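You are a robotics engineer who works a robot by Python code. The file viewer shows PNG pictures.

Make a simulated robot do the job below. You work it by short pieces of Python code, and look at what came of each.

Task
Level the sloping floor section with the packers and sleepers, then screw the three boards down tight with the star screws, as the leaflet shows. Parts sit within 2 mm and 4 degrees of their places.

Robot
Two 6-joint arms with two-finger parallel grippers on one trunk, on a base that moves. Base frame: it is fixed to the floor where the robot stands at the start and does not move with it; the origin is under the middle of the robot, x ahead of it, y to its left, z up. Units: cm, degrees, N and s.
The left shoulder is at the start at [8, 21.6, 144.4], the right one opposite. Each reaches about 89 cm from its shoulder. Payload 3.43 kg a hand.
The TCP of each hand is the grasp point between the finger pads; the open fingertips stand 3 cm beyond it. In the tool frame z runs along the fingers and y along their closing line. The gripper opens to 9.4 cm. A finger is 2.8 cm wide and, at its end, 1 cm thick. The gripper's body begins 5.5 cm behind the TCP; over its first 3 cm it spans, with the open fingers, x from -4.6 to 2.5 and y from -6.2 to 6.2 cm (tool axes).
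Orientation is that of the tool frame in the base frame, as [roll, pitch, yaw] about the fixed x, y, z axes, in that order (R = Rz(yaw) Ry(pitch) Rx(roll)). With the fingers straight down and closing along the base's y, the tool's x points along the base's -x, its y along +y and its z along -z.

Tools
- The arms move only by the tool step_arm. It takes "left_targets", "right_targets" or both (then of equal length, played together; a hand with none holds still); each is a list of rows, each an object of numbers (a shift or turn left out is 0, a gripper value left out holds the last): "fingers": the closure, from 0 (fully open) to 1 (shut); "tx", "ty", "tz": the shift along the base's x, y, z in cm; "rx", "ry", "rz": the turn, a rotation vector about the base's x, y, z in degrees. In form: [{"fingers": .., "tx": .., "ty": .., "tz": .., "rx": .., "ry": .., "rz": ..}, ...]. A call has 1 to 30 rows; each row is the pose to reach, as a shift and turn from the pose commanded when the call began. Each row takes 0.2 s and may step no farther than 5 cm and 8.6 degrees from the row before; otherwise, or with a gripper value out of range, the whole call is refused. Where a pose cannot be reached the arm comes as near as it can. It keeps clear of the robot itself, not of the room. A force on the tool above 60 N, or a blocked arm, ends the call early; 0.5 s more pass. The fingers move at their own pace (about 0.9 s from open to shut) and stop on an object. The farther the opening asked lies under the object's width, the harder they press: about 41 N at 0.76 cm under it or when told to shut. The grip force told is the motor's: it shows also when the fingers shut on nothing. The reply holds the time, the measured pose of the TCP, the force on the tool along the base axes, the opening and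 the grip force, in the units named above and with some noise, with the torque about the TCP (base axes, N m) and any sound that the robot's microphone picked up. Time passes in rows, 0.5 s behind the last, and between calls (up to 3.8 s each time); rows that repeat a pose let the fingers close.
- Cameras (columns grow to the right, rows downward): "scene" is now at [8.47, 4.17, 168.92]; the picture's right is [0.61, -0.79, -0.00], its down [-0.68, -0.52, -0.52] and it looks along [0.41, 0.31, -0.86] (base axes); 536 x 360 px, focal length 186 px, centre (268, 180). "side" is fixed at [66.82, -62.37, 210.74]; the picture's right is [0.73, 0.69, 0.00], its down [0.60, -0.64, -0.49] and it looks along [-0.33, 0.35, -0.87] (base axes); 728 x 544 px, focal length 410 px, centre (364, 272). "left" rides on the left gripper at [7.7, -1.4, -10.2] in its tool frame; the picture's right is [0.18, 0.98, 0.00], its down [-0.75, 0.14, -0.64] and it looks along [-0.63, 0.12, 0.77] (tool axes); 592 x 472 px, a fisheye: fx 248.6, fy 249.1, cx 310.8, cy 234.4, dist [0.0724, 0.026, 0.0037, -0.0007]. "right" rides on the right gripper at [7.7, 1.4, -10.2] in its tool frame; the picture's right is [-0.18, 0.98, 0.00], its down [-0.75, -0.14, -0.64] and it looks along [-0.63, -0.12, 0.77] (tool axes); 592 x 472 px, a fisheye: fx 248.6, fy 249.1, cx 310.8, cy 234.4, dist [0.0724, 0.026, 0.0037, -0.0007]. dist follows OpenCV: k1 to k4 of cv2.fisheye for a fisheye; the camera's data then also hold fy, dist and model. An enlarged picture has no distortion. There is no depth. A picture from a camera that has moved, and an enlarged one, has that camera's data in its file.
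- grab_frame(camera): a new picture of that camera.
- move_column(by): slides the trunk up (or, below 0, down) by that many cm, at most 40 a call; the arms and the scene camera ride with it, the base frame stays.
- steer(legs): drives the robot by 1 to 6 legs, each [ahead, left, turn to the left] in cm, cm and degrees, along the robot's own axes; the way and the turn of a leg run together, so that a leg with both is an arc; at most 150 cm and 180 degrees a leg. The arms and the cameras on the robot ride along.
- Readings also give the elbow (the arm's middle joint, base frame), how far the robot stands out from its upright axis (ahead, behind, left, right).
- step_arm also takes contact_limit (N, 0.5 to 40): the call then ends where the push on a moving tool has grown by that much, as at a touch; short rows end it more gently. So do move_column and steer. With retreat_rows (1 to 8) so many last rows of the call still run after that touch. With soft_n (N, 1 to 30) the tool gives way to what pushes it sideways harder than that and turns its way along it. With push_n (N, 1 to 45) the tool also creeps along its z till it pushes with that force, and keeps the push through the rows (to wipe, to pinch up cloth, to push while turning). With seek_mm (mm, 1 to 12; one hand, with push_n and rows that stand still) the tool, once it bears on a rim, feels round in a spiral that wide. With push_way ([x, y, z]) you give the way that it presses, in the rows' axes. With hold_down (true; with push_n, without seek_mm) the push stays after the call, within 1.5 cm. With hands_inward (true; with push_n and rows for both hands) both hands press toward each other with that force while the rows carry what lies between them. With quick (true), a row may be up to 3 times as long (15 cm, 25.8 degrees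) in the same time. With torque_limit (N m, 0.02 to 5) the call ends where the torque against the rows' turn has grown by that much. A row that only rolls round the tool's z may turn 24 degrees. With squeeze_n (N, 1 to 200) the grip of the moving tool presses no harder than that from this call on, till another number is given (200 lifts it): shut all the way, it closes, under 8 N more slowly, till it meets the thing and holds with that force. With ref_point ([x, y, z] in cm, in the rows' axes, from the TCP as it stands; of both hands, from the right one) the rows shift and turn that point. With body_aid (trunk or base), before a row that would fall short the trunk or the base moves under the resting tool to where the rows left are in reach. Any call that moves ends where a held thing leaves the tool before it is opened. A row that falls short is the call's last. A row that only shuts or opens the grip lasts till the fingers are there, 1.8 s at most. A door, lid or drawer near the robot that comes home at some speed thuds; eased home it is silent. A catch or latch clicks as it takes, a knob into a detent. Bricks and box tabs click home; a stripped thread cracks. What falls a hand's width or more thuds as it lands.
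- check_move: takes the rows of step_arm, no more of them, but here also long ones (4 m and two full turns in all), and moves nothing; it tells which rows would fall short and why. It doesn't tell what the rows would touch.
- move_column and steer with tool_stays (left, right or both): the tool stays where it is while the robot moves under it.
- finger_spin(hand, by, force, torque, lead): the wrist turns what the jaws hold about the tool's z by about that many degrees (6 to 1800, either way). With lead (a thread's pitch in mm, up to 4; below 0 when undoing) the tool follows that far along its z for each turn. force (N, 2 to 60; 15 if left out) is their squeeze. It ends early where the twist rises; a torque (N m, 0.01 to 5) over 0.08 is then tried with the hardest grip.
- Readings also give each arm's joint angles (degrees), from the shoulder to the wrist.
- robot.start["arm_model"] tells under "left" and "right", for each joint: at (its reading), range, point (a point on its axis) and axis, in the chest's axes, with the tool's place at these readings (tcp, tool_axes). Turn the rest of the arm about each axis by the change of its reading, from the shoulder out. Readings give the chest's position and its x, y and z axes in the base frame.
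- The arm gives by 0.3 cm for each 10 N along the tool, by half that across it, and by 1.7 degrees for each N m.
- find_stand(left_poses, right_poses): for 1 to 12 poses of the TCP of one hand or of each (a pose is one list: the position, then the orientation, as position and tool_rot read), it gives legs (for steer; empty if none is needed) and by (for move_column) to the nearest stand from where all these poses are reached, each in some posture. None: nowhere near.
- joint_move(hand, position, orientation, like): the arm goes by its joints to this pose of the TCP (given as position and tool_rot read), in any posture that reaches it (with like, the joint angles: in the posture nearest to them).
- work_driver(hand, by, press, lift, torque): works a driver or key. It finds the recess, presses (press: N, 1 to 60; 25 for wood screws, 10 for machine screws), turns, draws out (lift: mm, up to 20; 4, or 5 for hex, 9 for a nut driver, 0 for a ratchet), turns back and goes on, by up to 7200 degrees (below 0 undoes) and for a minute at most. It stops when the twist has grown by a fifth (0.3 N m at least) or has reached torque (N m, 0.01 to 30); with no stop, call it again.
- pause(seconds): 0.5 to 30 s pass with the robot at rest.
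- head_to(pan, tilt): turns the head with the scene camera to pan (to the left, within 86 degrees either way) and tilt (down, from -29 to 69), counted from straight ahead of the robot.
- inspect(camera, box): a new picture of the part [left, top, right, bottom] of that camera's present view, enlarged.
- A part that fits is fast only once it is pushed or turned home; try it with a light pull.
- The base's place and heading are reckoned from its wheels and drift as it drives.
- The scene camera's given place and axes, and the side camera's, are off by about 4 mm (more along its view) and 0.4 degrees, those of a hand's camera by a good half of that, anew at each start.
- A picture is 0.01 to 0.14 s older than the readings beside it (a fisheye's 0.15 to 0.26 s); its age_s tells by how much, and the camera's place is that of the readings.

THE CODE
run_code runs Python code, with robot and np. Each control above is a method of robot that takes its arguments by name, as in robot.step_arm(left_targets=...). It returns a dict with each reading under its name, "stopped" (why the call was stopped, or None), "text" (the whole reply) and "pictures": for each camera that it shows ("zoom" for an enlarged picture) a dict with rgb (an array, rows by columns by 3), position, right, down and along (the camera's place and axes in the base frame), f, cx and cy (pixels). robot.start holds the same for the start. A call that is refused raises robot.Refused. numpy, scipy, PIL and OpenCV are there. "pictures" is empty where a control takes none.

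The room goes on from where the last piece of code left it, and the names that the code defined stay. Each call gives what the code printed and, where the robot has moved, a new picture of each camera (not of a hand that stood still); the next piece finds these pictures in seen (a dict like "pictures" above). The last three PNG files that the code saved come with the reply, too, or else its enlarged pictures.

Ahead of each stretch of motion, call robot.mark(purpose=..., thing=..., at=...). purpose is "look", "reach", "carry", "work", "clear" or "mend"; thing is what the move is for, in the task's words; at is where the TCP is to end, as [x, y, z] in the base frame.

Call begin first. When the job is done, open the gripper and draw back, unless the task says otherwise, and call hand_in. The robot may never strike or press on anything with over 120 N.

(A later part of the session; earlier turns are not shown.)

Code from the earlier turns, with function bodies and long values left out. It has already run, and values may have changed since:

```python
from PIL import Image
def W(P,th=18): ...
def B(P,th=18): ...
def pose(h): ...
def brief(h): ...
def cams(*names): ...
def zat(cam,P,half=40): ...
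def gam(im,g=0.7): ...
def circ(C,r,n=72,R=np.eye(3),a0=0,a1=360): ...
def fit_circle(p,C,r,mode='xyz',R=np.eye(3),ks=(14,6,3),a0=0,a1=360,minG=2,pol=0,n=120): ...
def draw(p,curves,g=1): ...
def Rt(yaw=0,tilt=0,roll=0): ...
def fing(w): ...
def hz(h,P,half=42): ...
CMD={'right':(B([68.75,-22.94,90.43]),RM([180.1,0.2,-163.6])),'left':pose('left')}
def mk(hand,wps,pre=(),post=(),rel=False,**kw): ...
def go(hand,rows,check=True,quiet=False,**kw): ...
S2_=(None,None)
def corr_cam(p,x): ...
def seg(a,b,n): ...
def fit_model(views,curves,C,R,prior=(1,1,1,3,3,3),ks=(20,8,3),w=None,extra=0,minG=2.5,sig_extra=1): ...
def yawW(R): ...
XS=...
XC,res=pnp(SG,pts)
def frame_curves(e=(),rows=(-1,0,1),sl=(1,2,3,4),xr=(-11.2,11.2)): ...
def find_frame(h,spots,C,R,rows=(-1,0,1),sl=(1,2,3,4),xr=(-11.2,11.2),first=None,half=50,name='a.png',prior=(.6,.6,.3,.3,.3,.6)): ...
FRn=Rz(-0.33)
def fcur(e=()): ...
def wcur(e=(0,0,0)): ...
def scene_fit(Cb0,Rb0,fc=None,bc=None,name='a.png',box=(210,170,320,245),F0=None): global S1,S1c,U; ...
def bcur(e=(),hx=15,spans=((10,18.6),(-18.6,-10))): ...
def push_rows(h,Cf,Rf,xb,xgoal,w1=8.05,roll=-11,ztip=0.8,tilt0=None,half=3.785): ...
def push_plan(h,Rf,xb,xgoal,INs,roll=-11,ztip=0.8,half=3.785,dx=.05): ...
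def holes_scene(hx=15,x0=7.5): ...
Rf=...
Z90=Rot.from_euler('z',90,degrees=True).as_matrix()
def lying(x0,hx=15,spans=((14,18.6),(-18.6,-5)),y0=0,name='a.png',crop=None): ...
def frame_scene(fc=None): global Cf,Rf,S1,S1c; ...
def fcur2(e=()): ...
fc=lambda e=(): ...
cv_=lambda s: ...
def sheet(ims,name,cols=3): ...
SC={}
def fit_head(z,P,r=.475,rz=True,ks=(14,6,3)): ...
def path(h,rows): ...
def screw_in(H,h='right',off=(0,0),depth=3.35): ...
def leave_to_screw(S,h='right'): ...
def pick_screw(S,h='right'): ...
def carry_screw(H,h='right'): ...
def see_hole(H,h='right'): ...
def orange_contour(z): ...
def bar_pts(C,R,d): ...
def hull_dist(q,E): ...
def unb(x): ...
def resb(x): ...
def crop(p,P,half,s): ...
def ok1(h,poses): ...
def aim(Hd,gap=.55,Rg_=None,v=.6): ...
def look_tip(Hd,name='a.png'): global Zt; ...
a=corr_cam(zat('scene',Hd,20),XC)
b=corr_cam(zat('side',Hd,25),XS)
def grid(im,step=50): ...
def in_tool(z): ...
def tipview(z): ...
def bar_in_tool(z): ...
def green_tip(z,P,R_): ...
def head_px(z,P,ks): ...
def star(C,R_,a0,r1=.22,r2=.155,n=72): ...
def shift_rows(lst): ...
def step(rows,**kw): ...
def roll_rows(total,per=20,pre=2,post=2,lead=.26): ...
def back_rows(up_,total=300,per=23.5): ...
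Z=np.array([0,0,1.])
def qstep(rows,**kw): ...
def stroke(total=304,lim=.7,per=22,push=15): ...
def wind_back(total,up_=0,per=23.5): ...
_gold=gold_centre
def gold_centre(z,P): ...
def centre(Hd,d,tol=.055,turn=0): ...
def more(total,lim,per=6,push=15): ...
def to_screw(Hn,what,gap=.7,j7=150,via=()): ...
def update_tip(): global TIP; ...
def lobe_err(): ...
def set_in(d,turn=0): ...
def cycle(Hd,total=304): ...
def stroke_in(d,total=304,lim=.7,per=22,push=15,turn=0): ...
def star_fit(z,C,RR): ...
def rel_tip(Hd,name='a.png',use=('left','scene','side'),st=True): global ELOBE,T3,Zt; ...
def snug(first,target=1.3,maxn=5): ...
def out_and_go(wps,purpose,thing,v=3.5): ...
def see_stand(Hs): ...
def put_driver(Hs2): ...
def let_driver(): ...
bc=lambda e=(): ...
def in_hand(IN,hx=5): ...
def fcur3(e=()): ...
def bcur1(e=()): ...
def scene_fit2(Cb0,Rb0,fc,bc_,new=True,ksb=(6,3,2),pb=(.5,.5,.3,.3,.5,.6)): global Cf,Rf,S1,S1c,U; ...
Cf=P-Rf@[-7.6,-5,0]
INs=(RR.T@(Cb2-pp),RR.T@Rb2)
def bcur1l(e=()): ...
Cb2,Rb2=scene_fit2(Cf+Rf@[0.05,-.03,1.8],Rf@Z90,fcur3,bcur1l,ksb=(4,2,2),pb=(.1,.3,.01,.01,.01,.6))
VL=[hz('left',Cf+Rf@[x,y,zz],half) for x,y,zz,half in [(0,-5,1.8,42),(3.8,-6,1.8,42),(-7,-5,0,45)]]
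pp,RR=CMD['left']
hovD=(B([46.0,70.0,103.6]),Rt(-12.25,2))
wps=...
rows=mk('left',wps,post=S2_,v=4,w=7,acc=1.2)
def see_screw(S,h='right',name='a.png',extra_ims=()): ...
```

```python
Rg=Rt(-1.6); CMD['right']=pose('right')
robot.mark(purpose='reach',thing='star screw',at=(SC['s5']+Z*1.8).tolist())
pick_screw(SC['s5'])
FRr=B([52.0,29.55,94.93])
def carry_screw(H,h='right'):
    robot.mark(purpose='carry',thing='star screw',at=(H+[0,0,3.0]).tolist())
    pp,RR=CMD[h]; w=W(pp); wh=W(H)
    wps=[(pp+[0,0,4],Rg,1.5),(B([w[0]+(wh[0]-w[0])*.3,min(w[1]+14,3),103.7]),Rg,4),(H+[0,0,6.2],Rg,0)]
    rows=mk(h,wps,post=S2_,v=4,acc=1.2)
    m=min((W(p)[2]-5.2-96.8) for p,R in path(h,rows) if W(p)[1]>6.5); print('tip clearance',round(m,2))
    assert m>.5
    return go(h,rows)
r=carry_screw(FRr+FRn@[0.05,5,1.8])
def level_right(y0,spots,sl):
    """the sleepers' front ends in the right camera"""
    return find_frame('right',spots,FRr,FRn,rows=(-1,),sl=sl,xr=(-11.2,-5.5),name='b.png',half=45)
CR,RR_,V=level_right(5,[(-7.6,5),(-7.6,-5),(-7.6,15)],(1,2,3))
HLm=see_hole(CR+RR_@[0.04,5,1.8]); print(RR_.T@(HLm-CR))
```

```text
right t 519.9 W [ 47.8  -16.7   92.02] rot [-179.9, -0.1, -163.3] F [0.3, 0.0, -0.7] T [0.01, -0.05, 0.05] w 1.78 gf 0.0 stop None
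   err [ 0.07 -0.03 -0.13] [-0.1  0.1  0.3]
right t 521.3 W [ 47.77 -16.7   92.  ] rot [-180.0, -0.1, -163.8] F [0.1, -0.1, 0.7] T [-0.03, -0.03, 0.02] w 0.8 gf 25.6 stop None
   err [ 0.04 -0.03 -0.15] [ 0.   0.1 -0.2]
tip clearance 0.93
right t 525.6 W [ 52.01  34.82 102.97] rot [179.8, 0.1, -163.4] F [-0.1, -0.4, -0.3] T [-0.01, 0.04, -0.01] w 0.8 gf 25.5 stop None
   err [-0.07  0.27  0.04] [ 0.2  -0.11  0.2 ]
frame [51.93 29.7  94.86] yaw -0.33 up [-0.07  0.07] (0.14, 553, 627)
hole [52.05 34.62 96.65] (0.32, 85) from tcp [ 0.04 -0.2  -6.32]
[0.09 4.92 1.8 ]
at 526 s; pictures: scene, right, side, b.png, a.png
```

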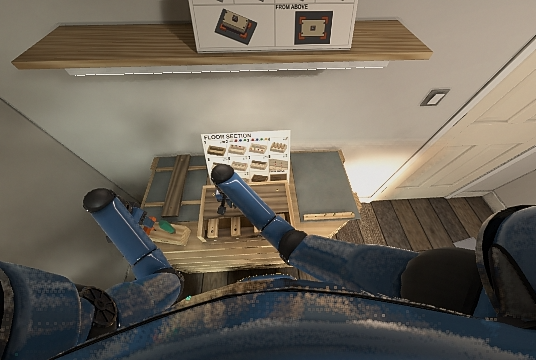

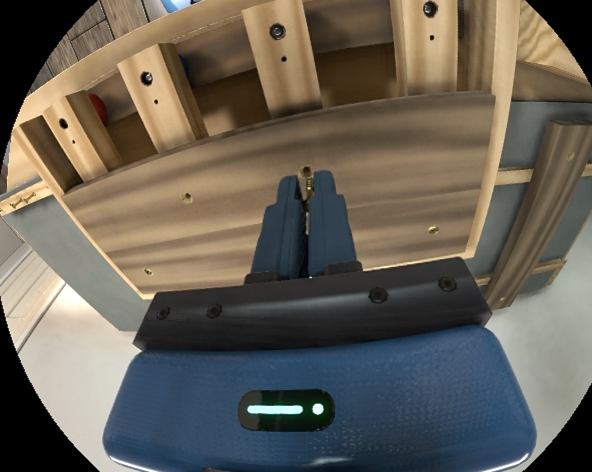

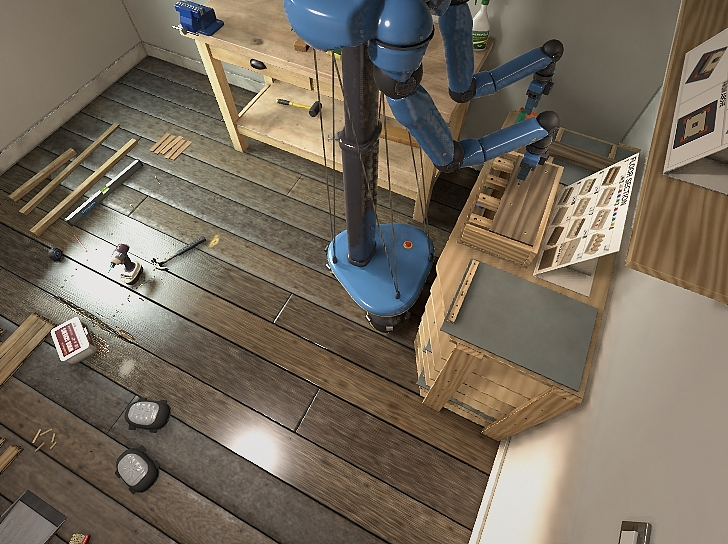

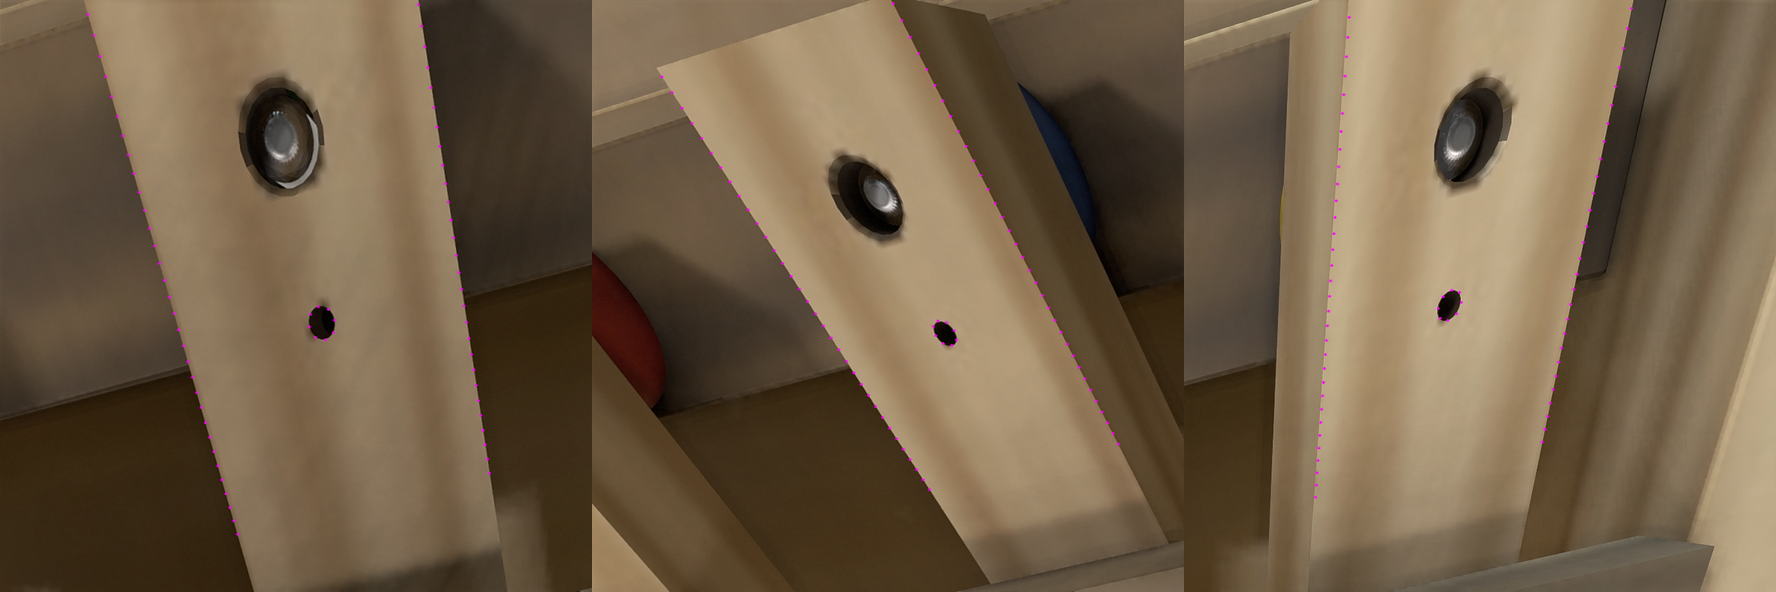

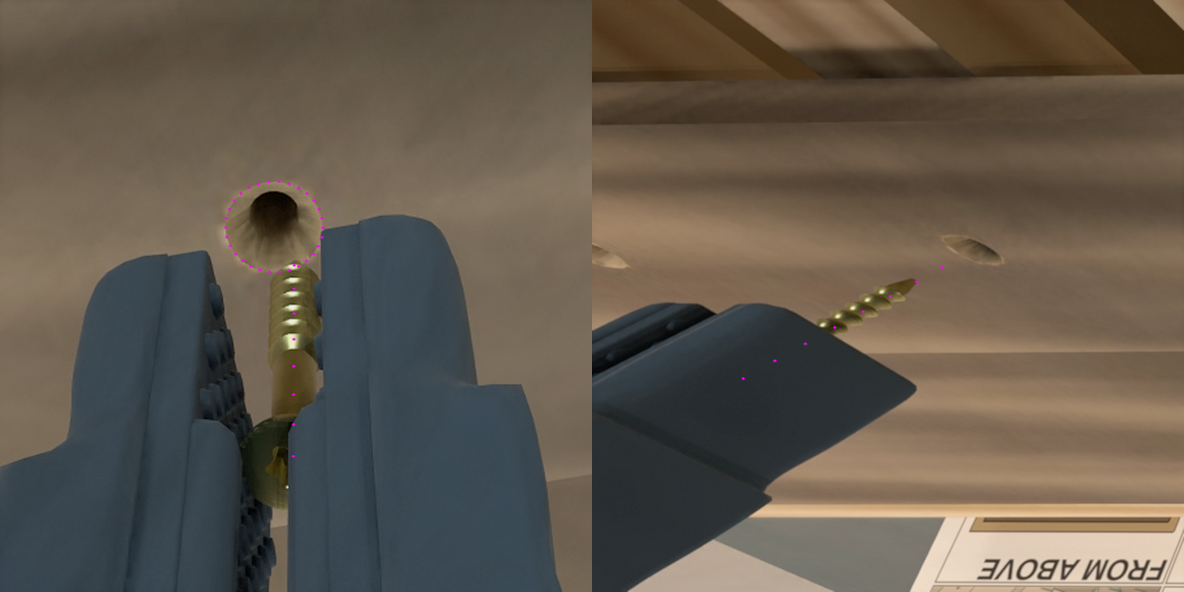

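```python
r=screw_in(HLm,off=(0,.01))
pp,RR=pose('right'); assert HLm[2]-(pp[2]-5.05)>1.5
r=leave_to_screw(SC['s3'])
Zl=hz('left',HLm+[0,0,.7],25)
SC['s3']=see_screw(SC['s3'],extra_ims=[gam(Zl['rgb'],.8)])
```

```text
right t 527.5 W [52.13 34.51 99.72] rot [179.9, 0.1, -163.4] F [1.5, 0.3, 2.1] T [-0.02, 0.0, 0.0] w 0.8 gf 25.3 stop None
   err [0.01 0.19 0.14] [ 0.1 -0.1  0.2]
fingertips over board 0.21575624008211491 tip depth 2.1342437599178936 xy off [ 0.07 -0.11]
right t 531.8 W [47.89 -7.82 95.3 ] rot [179.8, 0.1, -163.4] F [0.1, -1.0, -0.2] T [-0.02, -0.01, 0.01] w 1.76 gf 0.0 stop None
   err [-0.1  -0.15 -0.25] [ 0.2  -0.11  0.2 ]
head [48.01 -7.76 90.35] (0.22, 97)
at 532 s; pictures: scene, right, side, a.png
```

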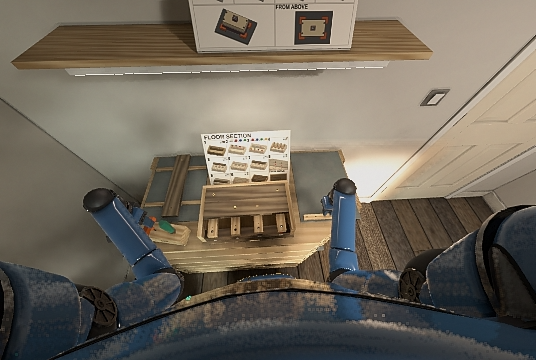

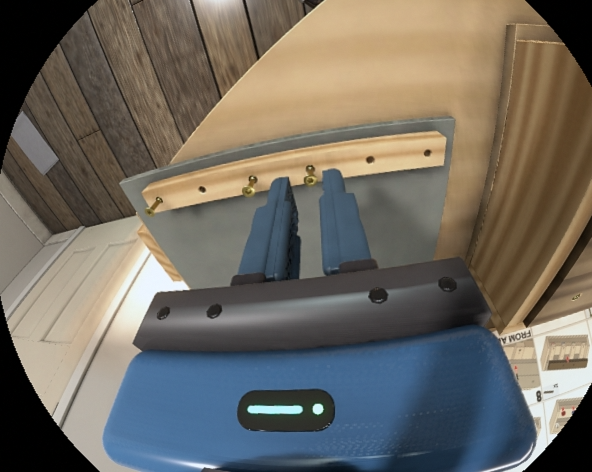

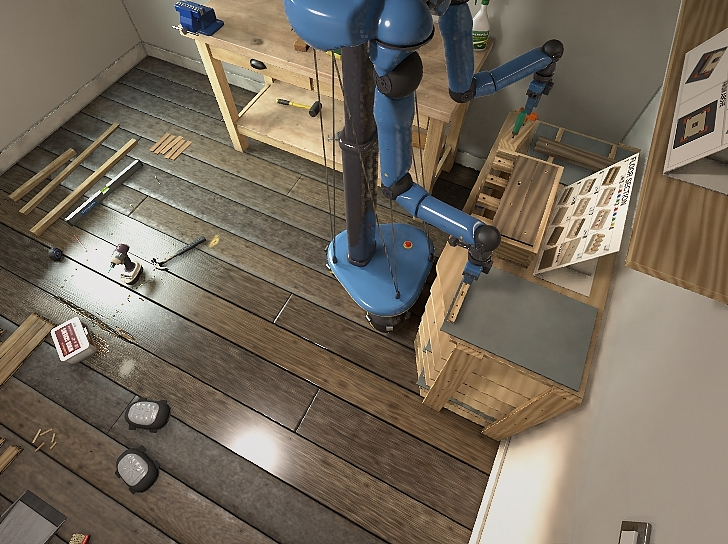

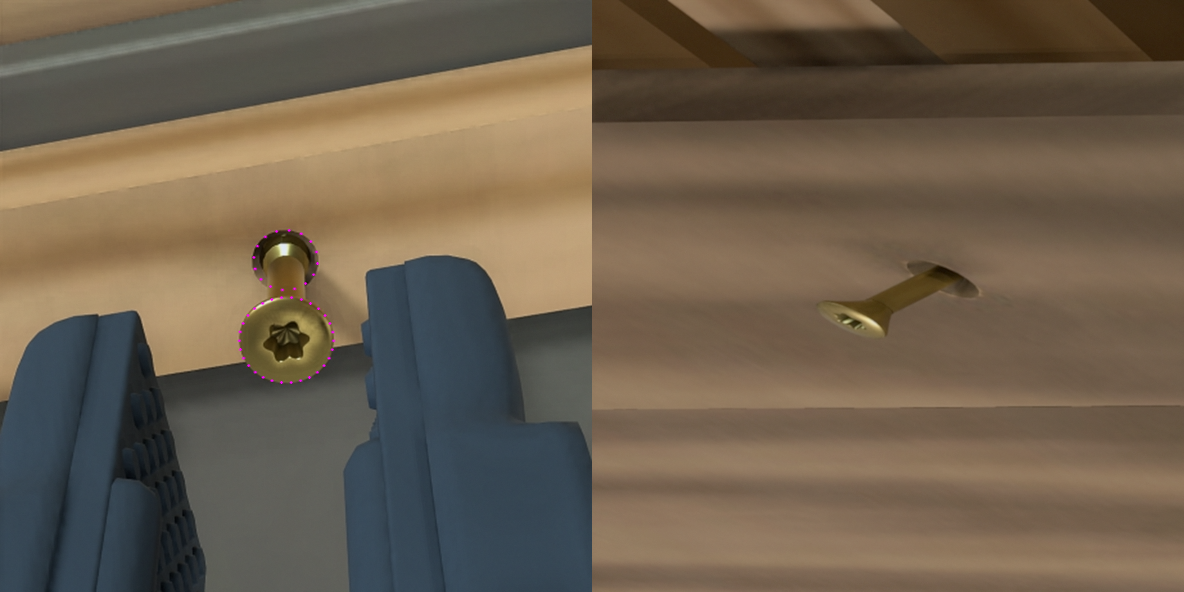

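```python
pick_screw(SC['s3'])
r=carry_screw(FRr+FRn@[0.05,-5,1.8])
CR,RR_,V=level_right(-5,[(-7.6,-5),(-7.6,5),(-7.6,-15)],(2,3,4))
HRm=see_hole(CR+RR_@[0.06,-5.05,1.8]); print(RR_.T@(HRm-CR))
```

```text
right t 533.5 W [48.06 -7.79 92.34] rot [180.0, 0.1, -163.8] F [-0.5, -0.5, -0.1] T [-0.01, -0.01, 0.0] w 1.76 gf 0.0 stop None
   err [-0.04 -0.18 -0.06] [ 0.19 -0.21  0.  ]
right t 534.9 W [48.09 -7.8  92.26] rot [-179.5, 0.0, -163.8] F [-0.3, 0.1, 0.1] T [0.02, -0.01, 0.0] w 0.81 gf 25.1 stop None
   err [-0.02 -0.18 -0.14] [-0.3  -0.09  0.  ]
tip clearance 0.93
right t 538.2 W [ 52.04  24.61 102.88] rot [179.9, 0.0, -163.9] F [0.2, 0.0, -2.3] T [0.01, 0.0, 0.03] w 0.81 gf 25.0 stop None
   err [ 0.02  0.06 -0.05] [ 0.1 -0.  -0.3]
frame [52.   29.5  94.89] yaw -0.33 up [0.07 0.33] (0.31, 525, 612)
hole [52.   24.42 96.72] (0.46, 69) from tcp [-0.04 -0.19 -6.16]
[ 0.03 -5.09  1.8 ]
at 538 s; pictures: scene, right, side, b.png, a.png
```

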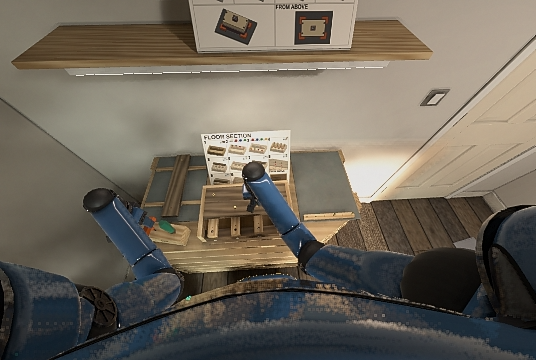

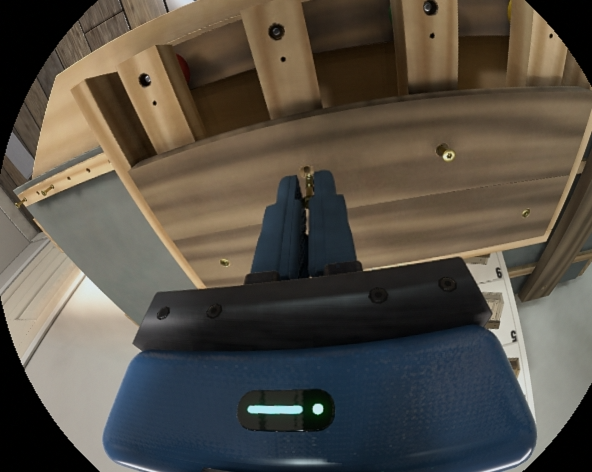

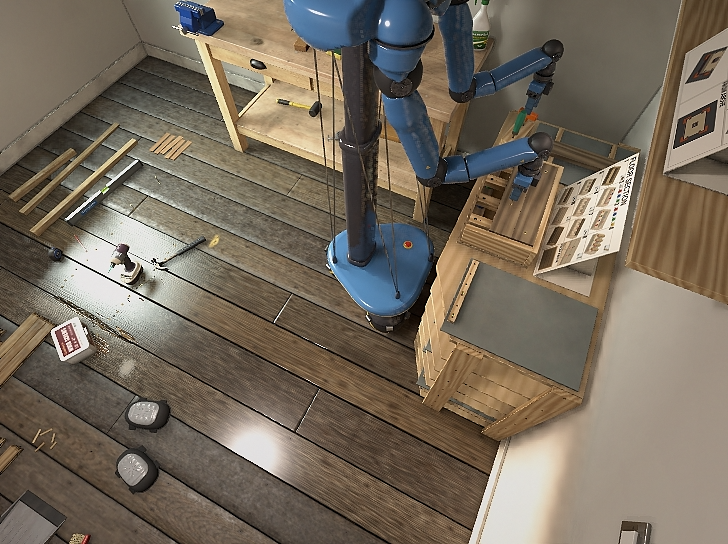

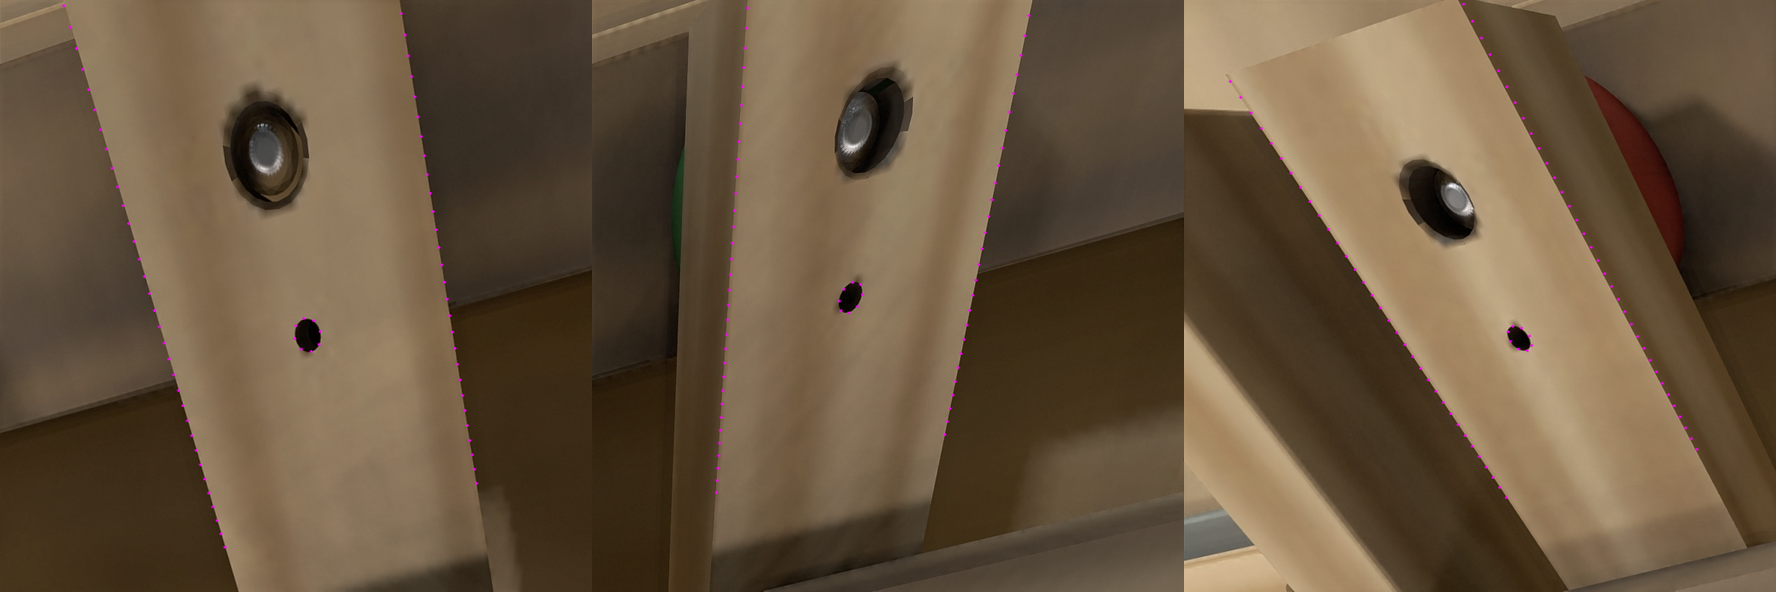

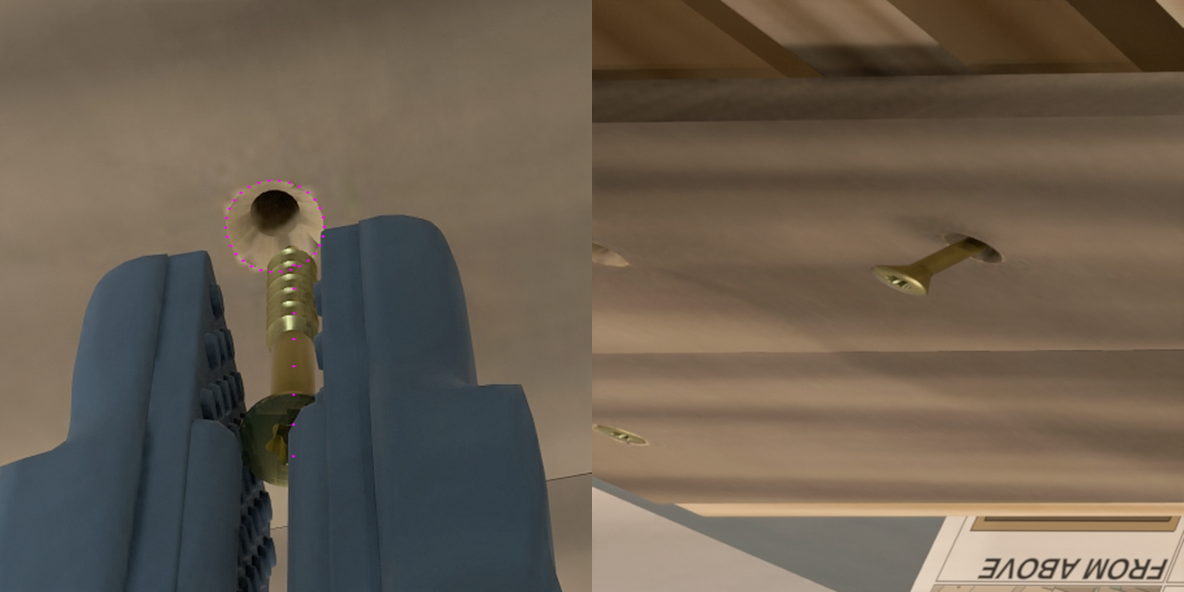

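```python
r=screw_in(HRm,off=(.05,-.02))
pp,RR=pose('right'); assert HRm[2]-(pp[2]-5.25)>1.5
r=leave_to_screw(SC['s4'])
cams('scene','side')
a=corr_cam(zat('scene',(HRm+HLm)/2,20),XC); b=corr_cam(zat('side',(HRm+HLm)/2,28),XS)
sheet([gam(a['rgb'],.8),gam(b['rgb'],.8)],'a.png')
```

```text
right t 540.3 W [ 51.99  24.45 100.52] rot [179.9, -0.1, -163.9] F [0.1, -0.4, 0.1] T [0.0, -0.01, -0.03] w 0.81 gf 25.4 stop stopped in row 8 (right hand): the force on the tool changed by as much as was asked; the commanded pose now lies on the row's line, as far along as the tool got
   err [0. 0. 0.] [0. 0. 0.]
  | stopped in row 8 (right hand): the force on the tool changed by as much as was asked; the commanded pose now lies on the row's line, as far along as the tool got
fingertips over board 0.950480337076911 tip depth 1.3995196629230975 xy off [-0.01  0.03]
Traceback (most recent call last):
  File "code187", line 3, in <module>
    pp,RR=pose('right'); assert HRm[2]-(pp[2]-5.25)>1.5
                                ^^^^^^^^^^^^^^^^^^^^^^^
AssertionError
at 540 s; pictures: scene, right, side
```

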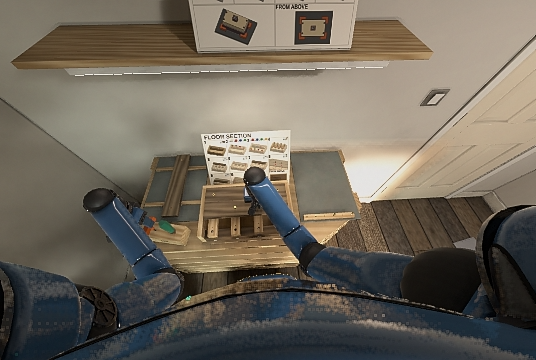

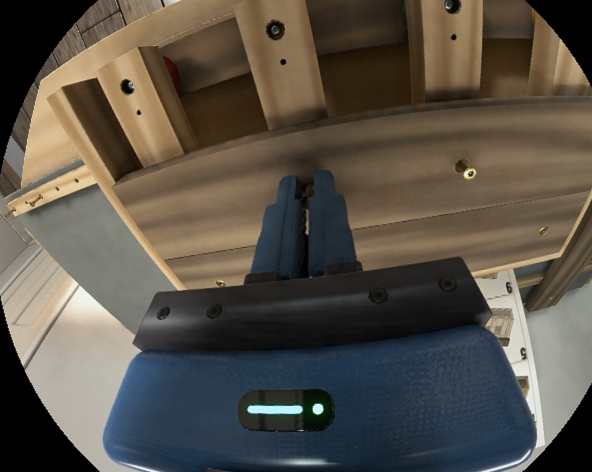

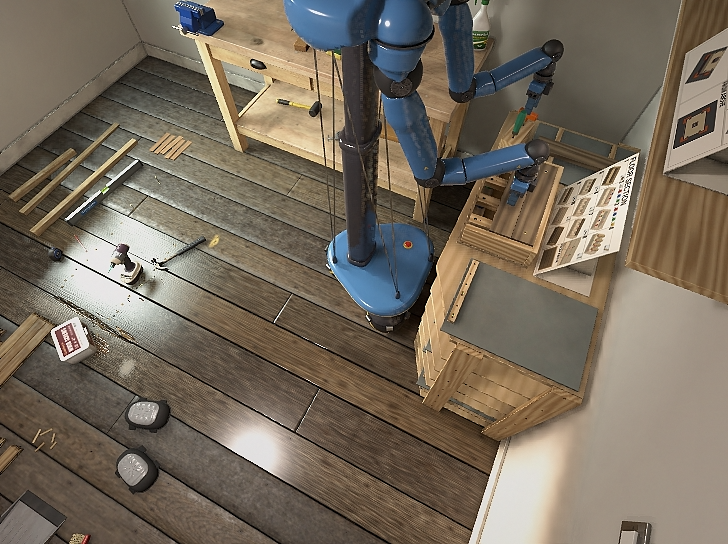

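```python
pp,RR=pose('right')
Zs=hz('right',pp+RR@[0,0,3],42)
ax=seg(pp+RR@[0,0,1.8],pp+RR@[0,0,5.3],8)
V=[hz('right',CR+RR_@[x,y,zz],45) for x,y,zz in[(-7.6,-5,0),(-7.6,5,0),(0,5,2.5)]]
cams('scene','side')
b=corr_cam(zat('side',(HRm+HLm)/2,28),XS)
sheet([draw(Zs,[ax,circ(HRm,.515,30)],.6),gam(V[2]['rgb'],.8),gam(crop(b,(HRm+HLm)/2,250,1.2)['rgb'],.8)],'a.png')
# each sleeper by itself, and the board by its left hole and front edge
for n,z in((3,V[0]),(2,V[1])):
    C,R,e,q=fit_model([z],lambda e=():frame_curves(e,(-1,),(n,),(-11.2,-5.5)),CR,RR_,prior=(.6,.6,.01,.01,.01,.6),ks=(14,6,3),w=.8)
    print(n,'middle pilot',W(C+R@[0,15-10*(n-1),0]),round(yawW(R),2),q)
C,_,q=fit_circle(V[2],HLm,.515,mode='xy',ks=(16,8,3),minG=1.5); print('left hole',W(C),q,'tcp',W(pp))
```

```text
3 middle pilot [52.07 24.53 94.92] -0.3 (0.51, 116, 188)
2 middle pilot [52.12 34.62 94.86] -0.32 (0.14, 99, 148)
left hole [52.24 34.65 96.65] (0.24, 100) tcp [ 51.99  24.45 100.52]
at 540 s; pictures: a.png
```

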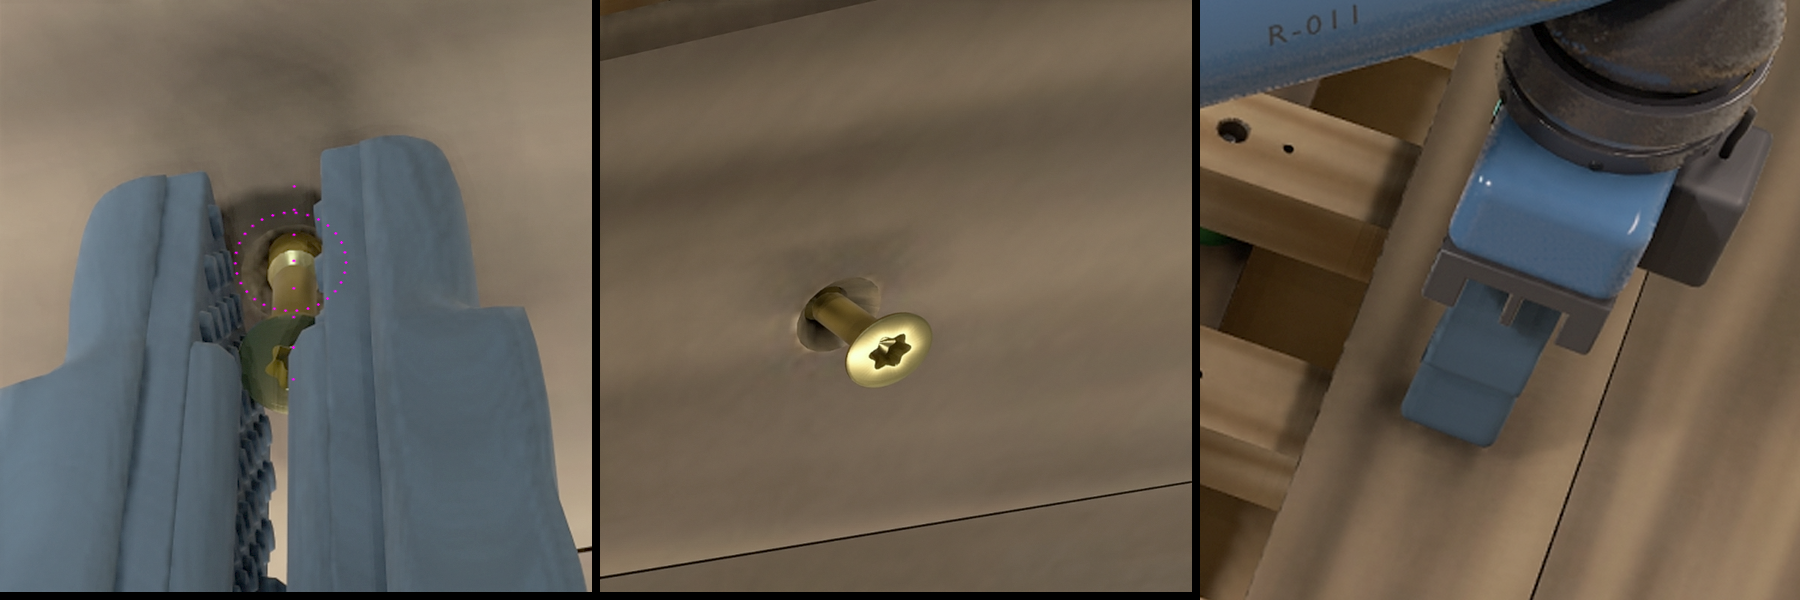

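```python
pp,RR=pose('right')
r=go('right',mk('right',[(pp-Z*.75,RR)],rel=True,v=.2,acc=.3,post=(None,)),contact_limit=4)
pp,RR=pose('right'); print('tip depth',HRm[2]-(pp[2]-5.3))
Zs=hz('right',pp+RR@[0,0,3],42); Z2=hz('right',HLm+Z*.7,45); sheet([gam(Zs['rgb'],.6),gam(Z2['rgb'],.8)],'a.png')
```

```text
right t 542.0 W [51.98 24.49 99.88] rot [179.9, -0.1, -163.9] F [0.5, 1.0, 0.2] T [0.02, 0.02, -0.01] w 0.81 gf 24.8 stop stopped in row 6 (right hand): the force on the tool changed by as much as was asked; the commanded pose now lies on the row's line, as far along as the tool got
   err [0. 0. 0.] [0. 0. 0.]
  | stopped in row 6 (right hand): the force on the tool changed by as much as was asked; the commanded pose now lies on the row's line, as far along as the tool got
tip depth 2.1395196629230924
at 542 s; pictures: scene, right, side, a.png
```

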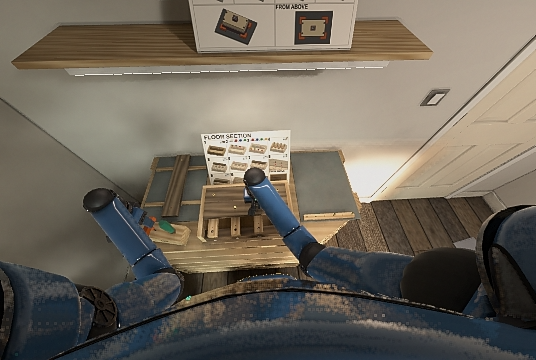

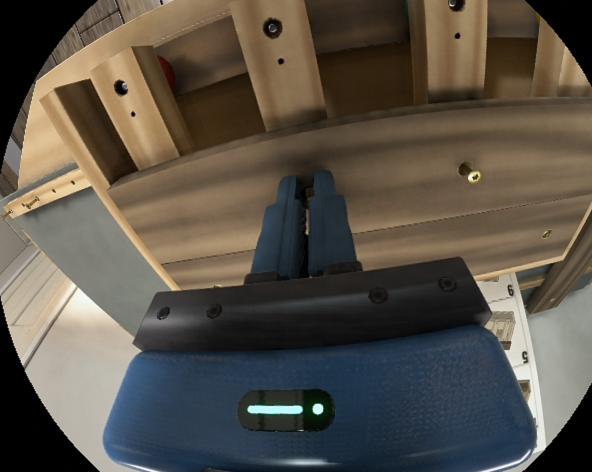

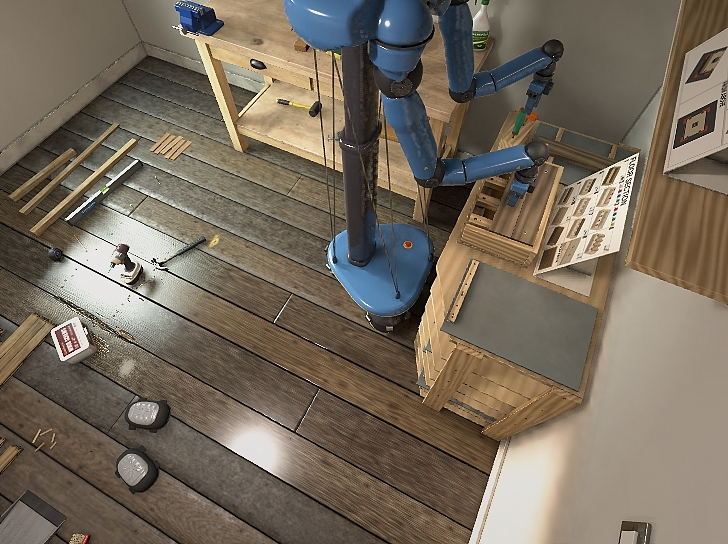

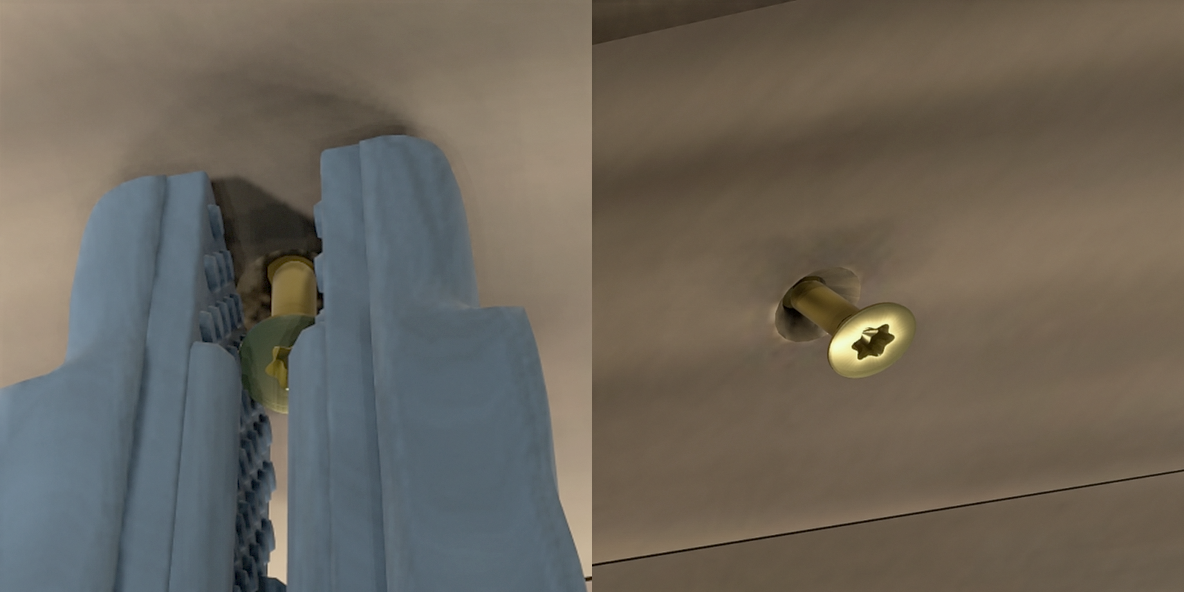

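```python
import inspect as _i
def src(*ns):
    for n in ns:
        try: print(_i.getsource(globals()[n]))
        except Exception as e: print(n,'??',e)
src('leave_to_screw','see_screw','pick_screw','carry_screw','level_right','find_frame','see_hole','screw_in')
print({k:(np.round(v[0],2) if isinstance(v,(tuple,list)) else v) for k,v in SC.items()})
```

```text
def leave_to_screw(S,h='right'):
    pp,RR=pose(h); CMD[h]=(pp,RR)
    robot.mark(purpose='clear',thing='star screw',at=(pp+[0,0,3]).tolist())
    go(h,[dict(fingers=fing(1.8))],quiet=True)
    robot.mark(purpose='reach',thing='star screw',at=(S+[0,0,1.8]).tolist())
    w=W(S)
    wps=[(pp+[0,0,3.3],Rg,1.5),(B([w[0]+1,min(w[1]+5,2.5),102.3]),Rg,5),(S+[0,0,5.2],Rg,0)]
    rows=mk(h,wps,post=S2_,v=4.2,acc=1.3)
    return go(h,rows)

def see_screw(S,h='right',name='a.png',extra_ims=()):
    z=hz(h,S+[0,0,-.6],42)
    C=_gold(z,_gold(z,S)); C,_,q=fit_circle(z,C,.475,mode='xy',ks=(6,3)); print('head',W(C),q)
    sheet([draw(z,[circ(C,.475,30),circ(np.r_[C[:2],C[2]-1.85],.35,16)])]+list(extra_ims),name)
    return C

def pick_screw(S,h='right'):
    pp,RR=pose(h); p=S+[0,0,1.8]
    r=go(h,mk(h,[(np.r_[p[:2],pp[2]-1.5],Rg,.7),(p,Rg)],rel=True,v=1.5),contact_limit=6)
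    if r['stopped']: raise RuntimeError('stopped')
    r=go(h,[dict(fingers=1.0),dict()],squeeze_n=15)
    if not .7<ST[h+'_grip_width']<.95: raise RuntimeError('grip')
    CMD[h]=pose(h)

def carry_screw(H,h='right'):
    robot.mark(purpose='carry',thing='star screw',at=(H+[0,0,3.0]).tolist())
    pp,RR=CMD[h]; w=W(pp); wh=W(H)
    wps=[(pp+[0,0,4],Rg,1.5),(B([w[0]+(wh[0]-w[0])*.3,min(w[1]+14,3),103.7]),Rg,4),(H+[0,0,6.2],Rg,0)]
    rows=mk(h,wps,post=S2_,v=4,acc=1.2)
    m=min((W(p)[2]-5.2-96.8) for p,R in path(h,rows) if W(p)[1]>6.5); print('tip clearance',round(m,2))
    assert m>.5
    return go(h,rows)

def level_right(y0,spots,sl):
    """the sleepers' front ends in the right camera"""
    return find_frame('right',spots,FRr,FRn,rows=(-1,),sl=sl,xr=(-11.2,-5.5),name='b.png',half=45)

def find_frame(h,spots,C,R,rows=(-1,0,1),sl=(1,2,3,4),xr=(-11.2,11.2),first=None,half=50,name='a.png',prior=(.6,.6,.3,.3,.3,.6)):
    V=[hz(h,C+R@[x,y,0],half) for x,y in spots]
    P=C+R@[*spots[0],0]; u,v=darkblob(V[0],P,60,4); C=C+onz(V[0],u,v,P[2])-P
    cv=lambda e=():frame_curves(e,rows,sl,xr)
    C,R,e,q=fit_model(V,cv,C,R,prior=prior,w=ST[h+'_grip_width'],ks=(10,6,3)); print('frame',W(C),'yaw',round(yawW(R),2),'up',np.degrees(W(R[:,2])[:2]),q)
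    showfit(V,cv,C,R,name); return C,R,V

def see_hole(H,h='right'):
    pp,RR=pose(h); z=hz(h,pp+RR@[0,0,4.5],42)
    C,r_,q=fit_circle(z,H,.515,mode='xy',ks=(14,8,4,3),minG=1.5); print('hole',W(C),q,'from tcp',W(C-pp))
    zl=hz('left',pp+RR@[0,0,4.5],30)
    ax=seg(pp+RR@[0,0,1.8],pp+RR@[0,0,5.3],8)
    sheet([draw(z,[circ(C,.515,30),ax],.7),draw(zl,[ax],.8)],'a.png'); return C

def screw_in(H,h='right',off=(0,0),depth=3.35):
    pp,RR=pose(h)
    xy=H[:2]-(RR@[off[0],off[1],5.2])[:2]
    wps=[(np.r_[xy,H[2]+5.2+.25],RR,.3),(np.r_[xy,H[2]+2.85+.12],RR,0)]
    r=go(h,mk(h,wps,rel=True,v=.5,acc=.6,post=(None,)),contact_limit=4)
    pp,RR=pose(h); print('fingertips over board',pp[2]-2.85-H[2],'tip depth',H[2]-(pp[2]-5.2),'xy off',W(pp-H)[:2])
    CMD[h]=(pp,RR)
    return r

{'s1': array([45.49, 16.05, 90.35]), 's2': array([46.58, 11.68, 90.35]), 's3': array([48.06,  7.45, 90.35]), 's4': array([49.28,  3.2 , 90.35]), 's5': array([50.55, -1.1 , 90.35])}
at 542 s; pictures: none, as the robot has not moved
```

```python
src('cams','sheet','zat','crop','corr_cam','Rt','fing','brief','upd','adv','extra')
cams('scene','side')
for h in('left','right'): brief(h)
print(W(SC['s4']),W(SC['s5']))
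Image.fromarray(robot.grab_frame(camera='side')['pictures']['side']['rgb']).save('b.png')
Image.fromarray(robot.grab_frame(camera='scene')['pictures']['scene']['rgb']).resize((1072,720)).save('a.png')
```

```text
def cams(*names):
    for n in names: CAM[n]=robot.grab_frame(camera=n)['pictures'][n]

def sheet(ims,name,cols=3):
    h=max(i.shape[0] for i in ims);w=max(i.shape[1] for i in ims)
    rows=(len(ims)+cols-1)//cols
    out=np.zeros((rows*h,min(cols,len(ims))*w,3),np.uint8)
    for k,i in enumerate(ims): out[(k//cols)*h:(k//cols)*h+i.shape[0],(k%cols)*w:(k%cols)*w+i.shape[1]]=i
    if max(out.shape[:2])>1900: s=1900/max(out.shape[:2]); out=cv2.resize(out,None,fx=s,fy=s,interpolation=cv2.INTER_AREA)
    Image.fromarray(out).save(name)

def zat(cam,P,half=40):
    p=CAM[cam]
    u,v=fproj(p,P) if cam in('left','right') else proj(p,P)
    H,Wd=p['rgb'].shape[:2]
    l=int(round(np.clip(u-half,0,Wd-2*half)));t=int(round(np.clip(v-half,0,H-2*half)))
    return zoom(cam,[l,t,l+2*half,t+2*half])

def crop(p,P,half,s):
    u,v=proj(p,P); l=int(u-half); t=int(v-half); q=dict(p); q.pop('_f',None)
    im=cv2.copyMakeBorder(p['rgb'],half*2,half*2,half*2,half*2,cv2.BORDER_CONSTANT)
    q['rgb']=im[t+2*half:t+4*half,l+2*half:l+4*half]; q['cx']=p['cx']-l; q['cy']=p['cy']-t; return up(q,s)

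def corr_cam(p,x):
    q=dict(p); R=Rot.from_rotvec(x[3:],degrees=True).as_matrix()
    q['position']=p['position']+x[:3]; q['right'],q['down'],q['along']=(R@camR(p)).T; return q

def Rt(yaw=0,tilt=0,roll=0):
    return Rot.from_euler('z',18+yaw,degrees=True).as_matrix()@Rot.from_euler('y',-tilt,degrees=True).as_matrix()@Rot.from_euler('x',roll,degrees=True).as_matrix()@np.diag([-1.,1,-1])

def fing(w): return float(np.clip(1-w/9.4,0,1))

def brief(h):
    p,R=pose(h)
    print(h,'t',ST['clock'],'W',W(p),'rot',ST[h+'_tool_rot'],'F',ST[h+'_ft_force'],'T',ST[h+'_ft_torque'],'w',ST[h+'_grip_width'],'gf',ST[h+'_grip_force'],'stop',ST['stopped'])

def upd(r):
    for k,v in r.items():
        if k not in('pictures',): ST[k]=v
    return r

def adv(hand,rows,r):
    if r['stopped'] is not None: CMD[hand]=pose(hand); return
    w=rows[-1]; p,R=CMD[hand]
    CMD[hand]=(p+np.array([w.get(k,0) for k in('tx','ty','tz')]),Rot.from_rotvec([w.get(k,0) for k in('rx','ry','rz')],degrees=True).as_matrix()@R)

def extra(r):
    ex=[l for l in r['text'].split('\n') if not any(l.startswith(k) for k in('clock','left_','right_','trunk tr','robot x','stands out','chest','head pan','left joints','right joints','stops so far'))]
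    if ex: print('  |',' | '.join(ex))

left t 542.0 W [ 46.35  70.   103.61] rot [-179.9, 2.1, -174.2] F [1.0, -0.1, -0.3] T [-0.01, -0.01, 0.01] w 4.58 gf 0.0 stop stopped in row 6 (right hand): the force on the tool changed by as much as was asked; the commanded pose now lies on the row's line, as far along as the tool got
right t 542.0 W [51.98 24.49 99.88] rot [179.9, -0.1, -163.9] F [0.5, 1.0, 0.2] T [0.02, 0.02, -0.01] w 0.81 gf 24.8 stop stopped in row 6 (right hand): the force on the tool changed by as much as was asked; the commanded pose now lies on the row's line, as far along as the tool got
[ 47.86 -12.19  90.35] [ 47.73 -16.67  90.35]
at 542 s; pictures: b.png, a.png
```

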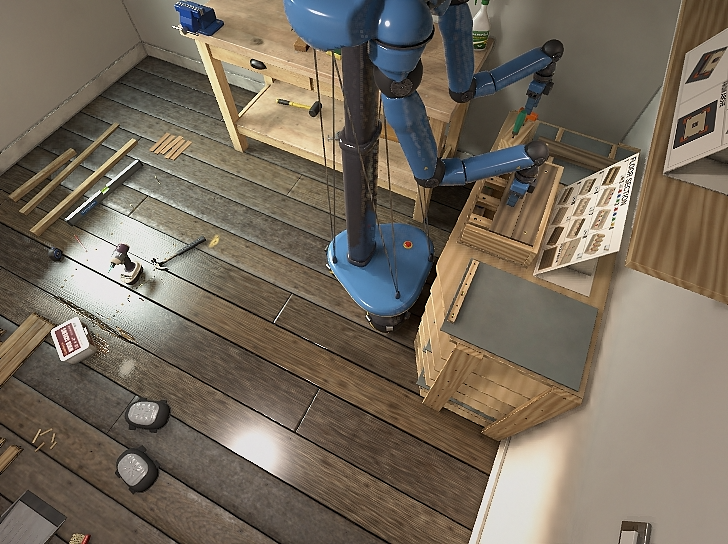

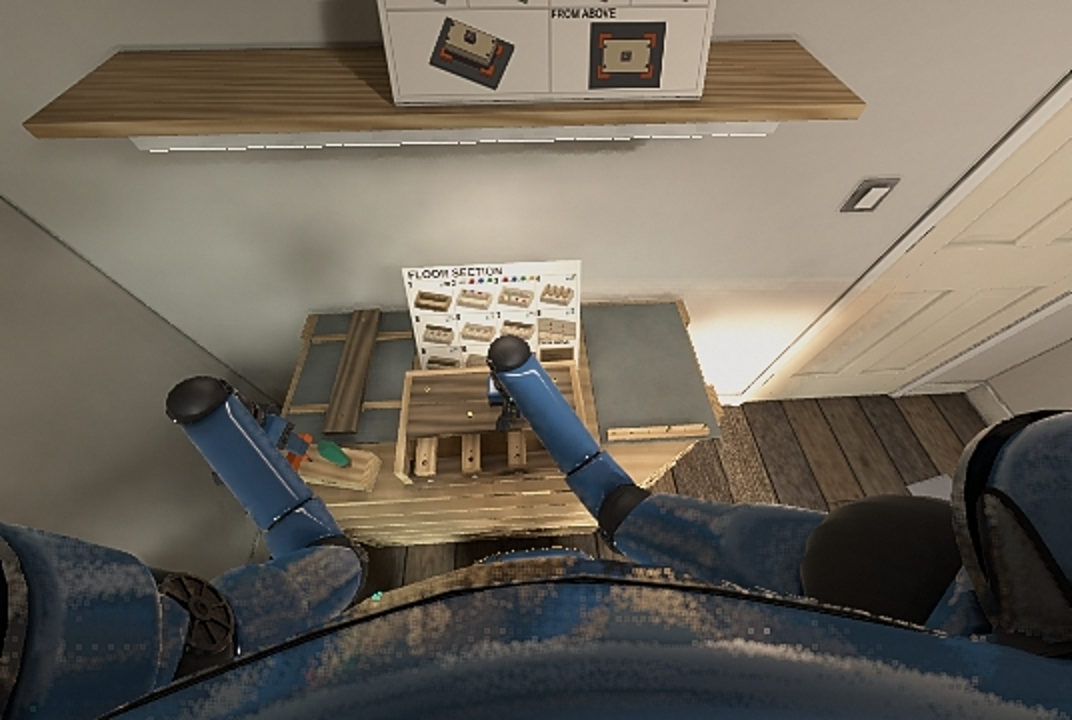

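```python
r=leave_to_screw(SC['s4'])
cams('scene','side')
a=crop(corr_cam(zat('scene',HRm,25),XC),HRm,90,3.3); b=crop(corr_cam(zat('side',HRm,30),XS),HRm,100,3)
sheet([a['rgb'],b['rgb']],'a.png')
```

```text
right t 545.8 W [ 47.88 -12.17  95.57] rot [179.8, -0.1, -163.9] F [0.3, -0.1, -0.1] T [0.02, 0.0, 0.0] w 1.8 gf 0.1 stop None
   err [0.02 0.01 0.02] [ 0.2   0.09 -0.3 ]
at 546 s; pictures: scene, right, side, a.png
```

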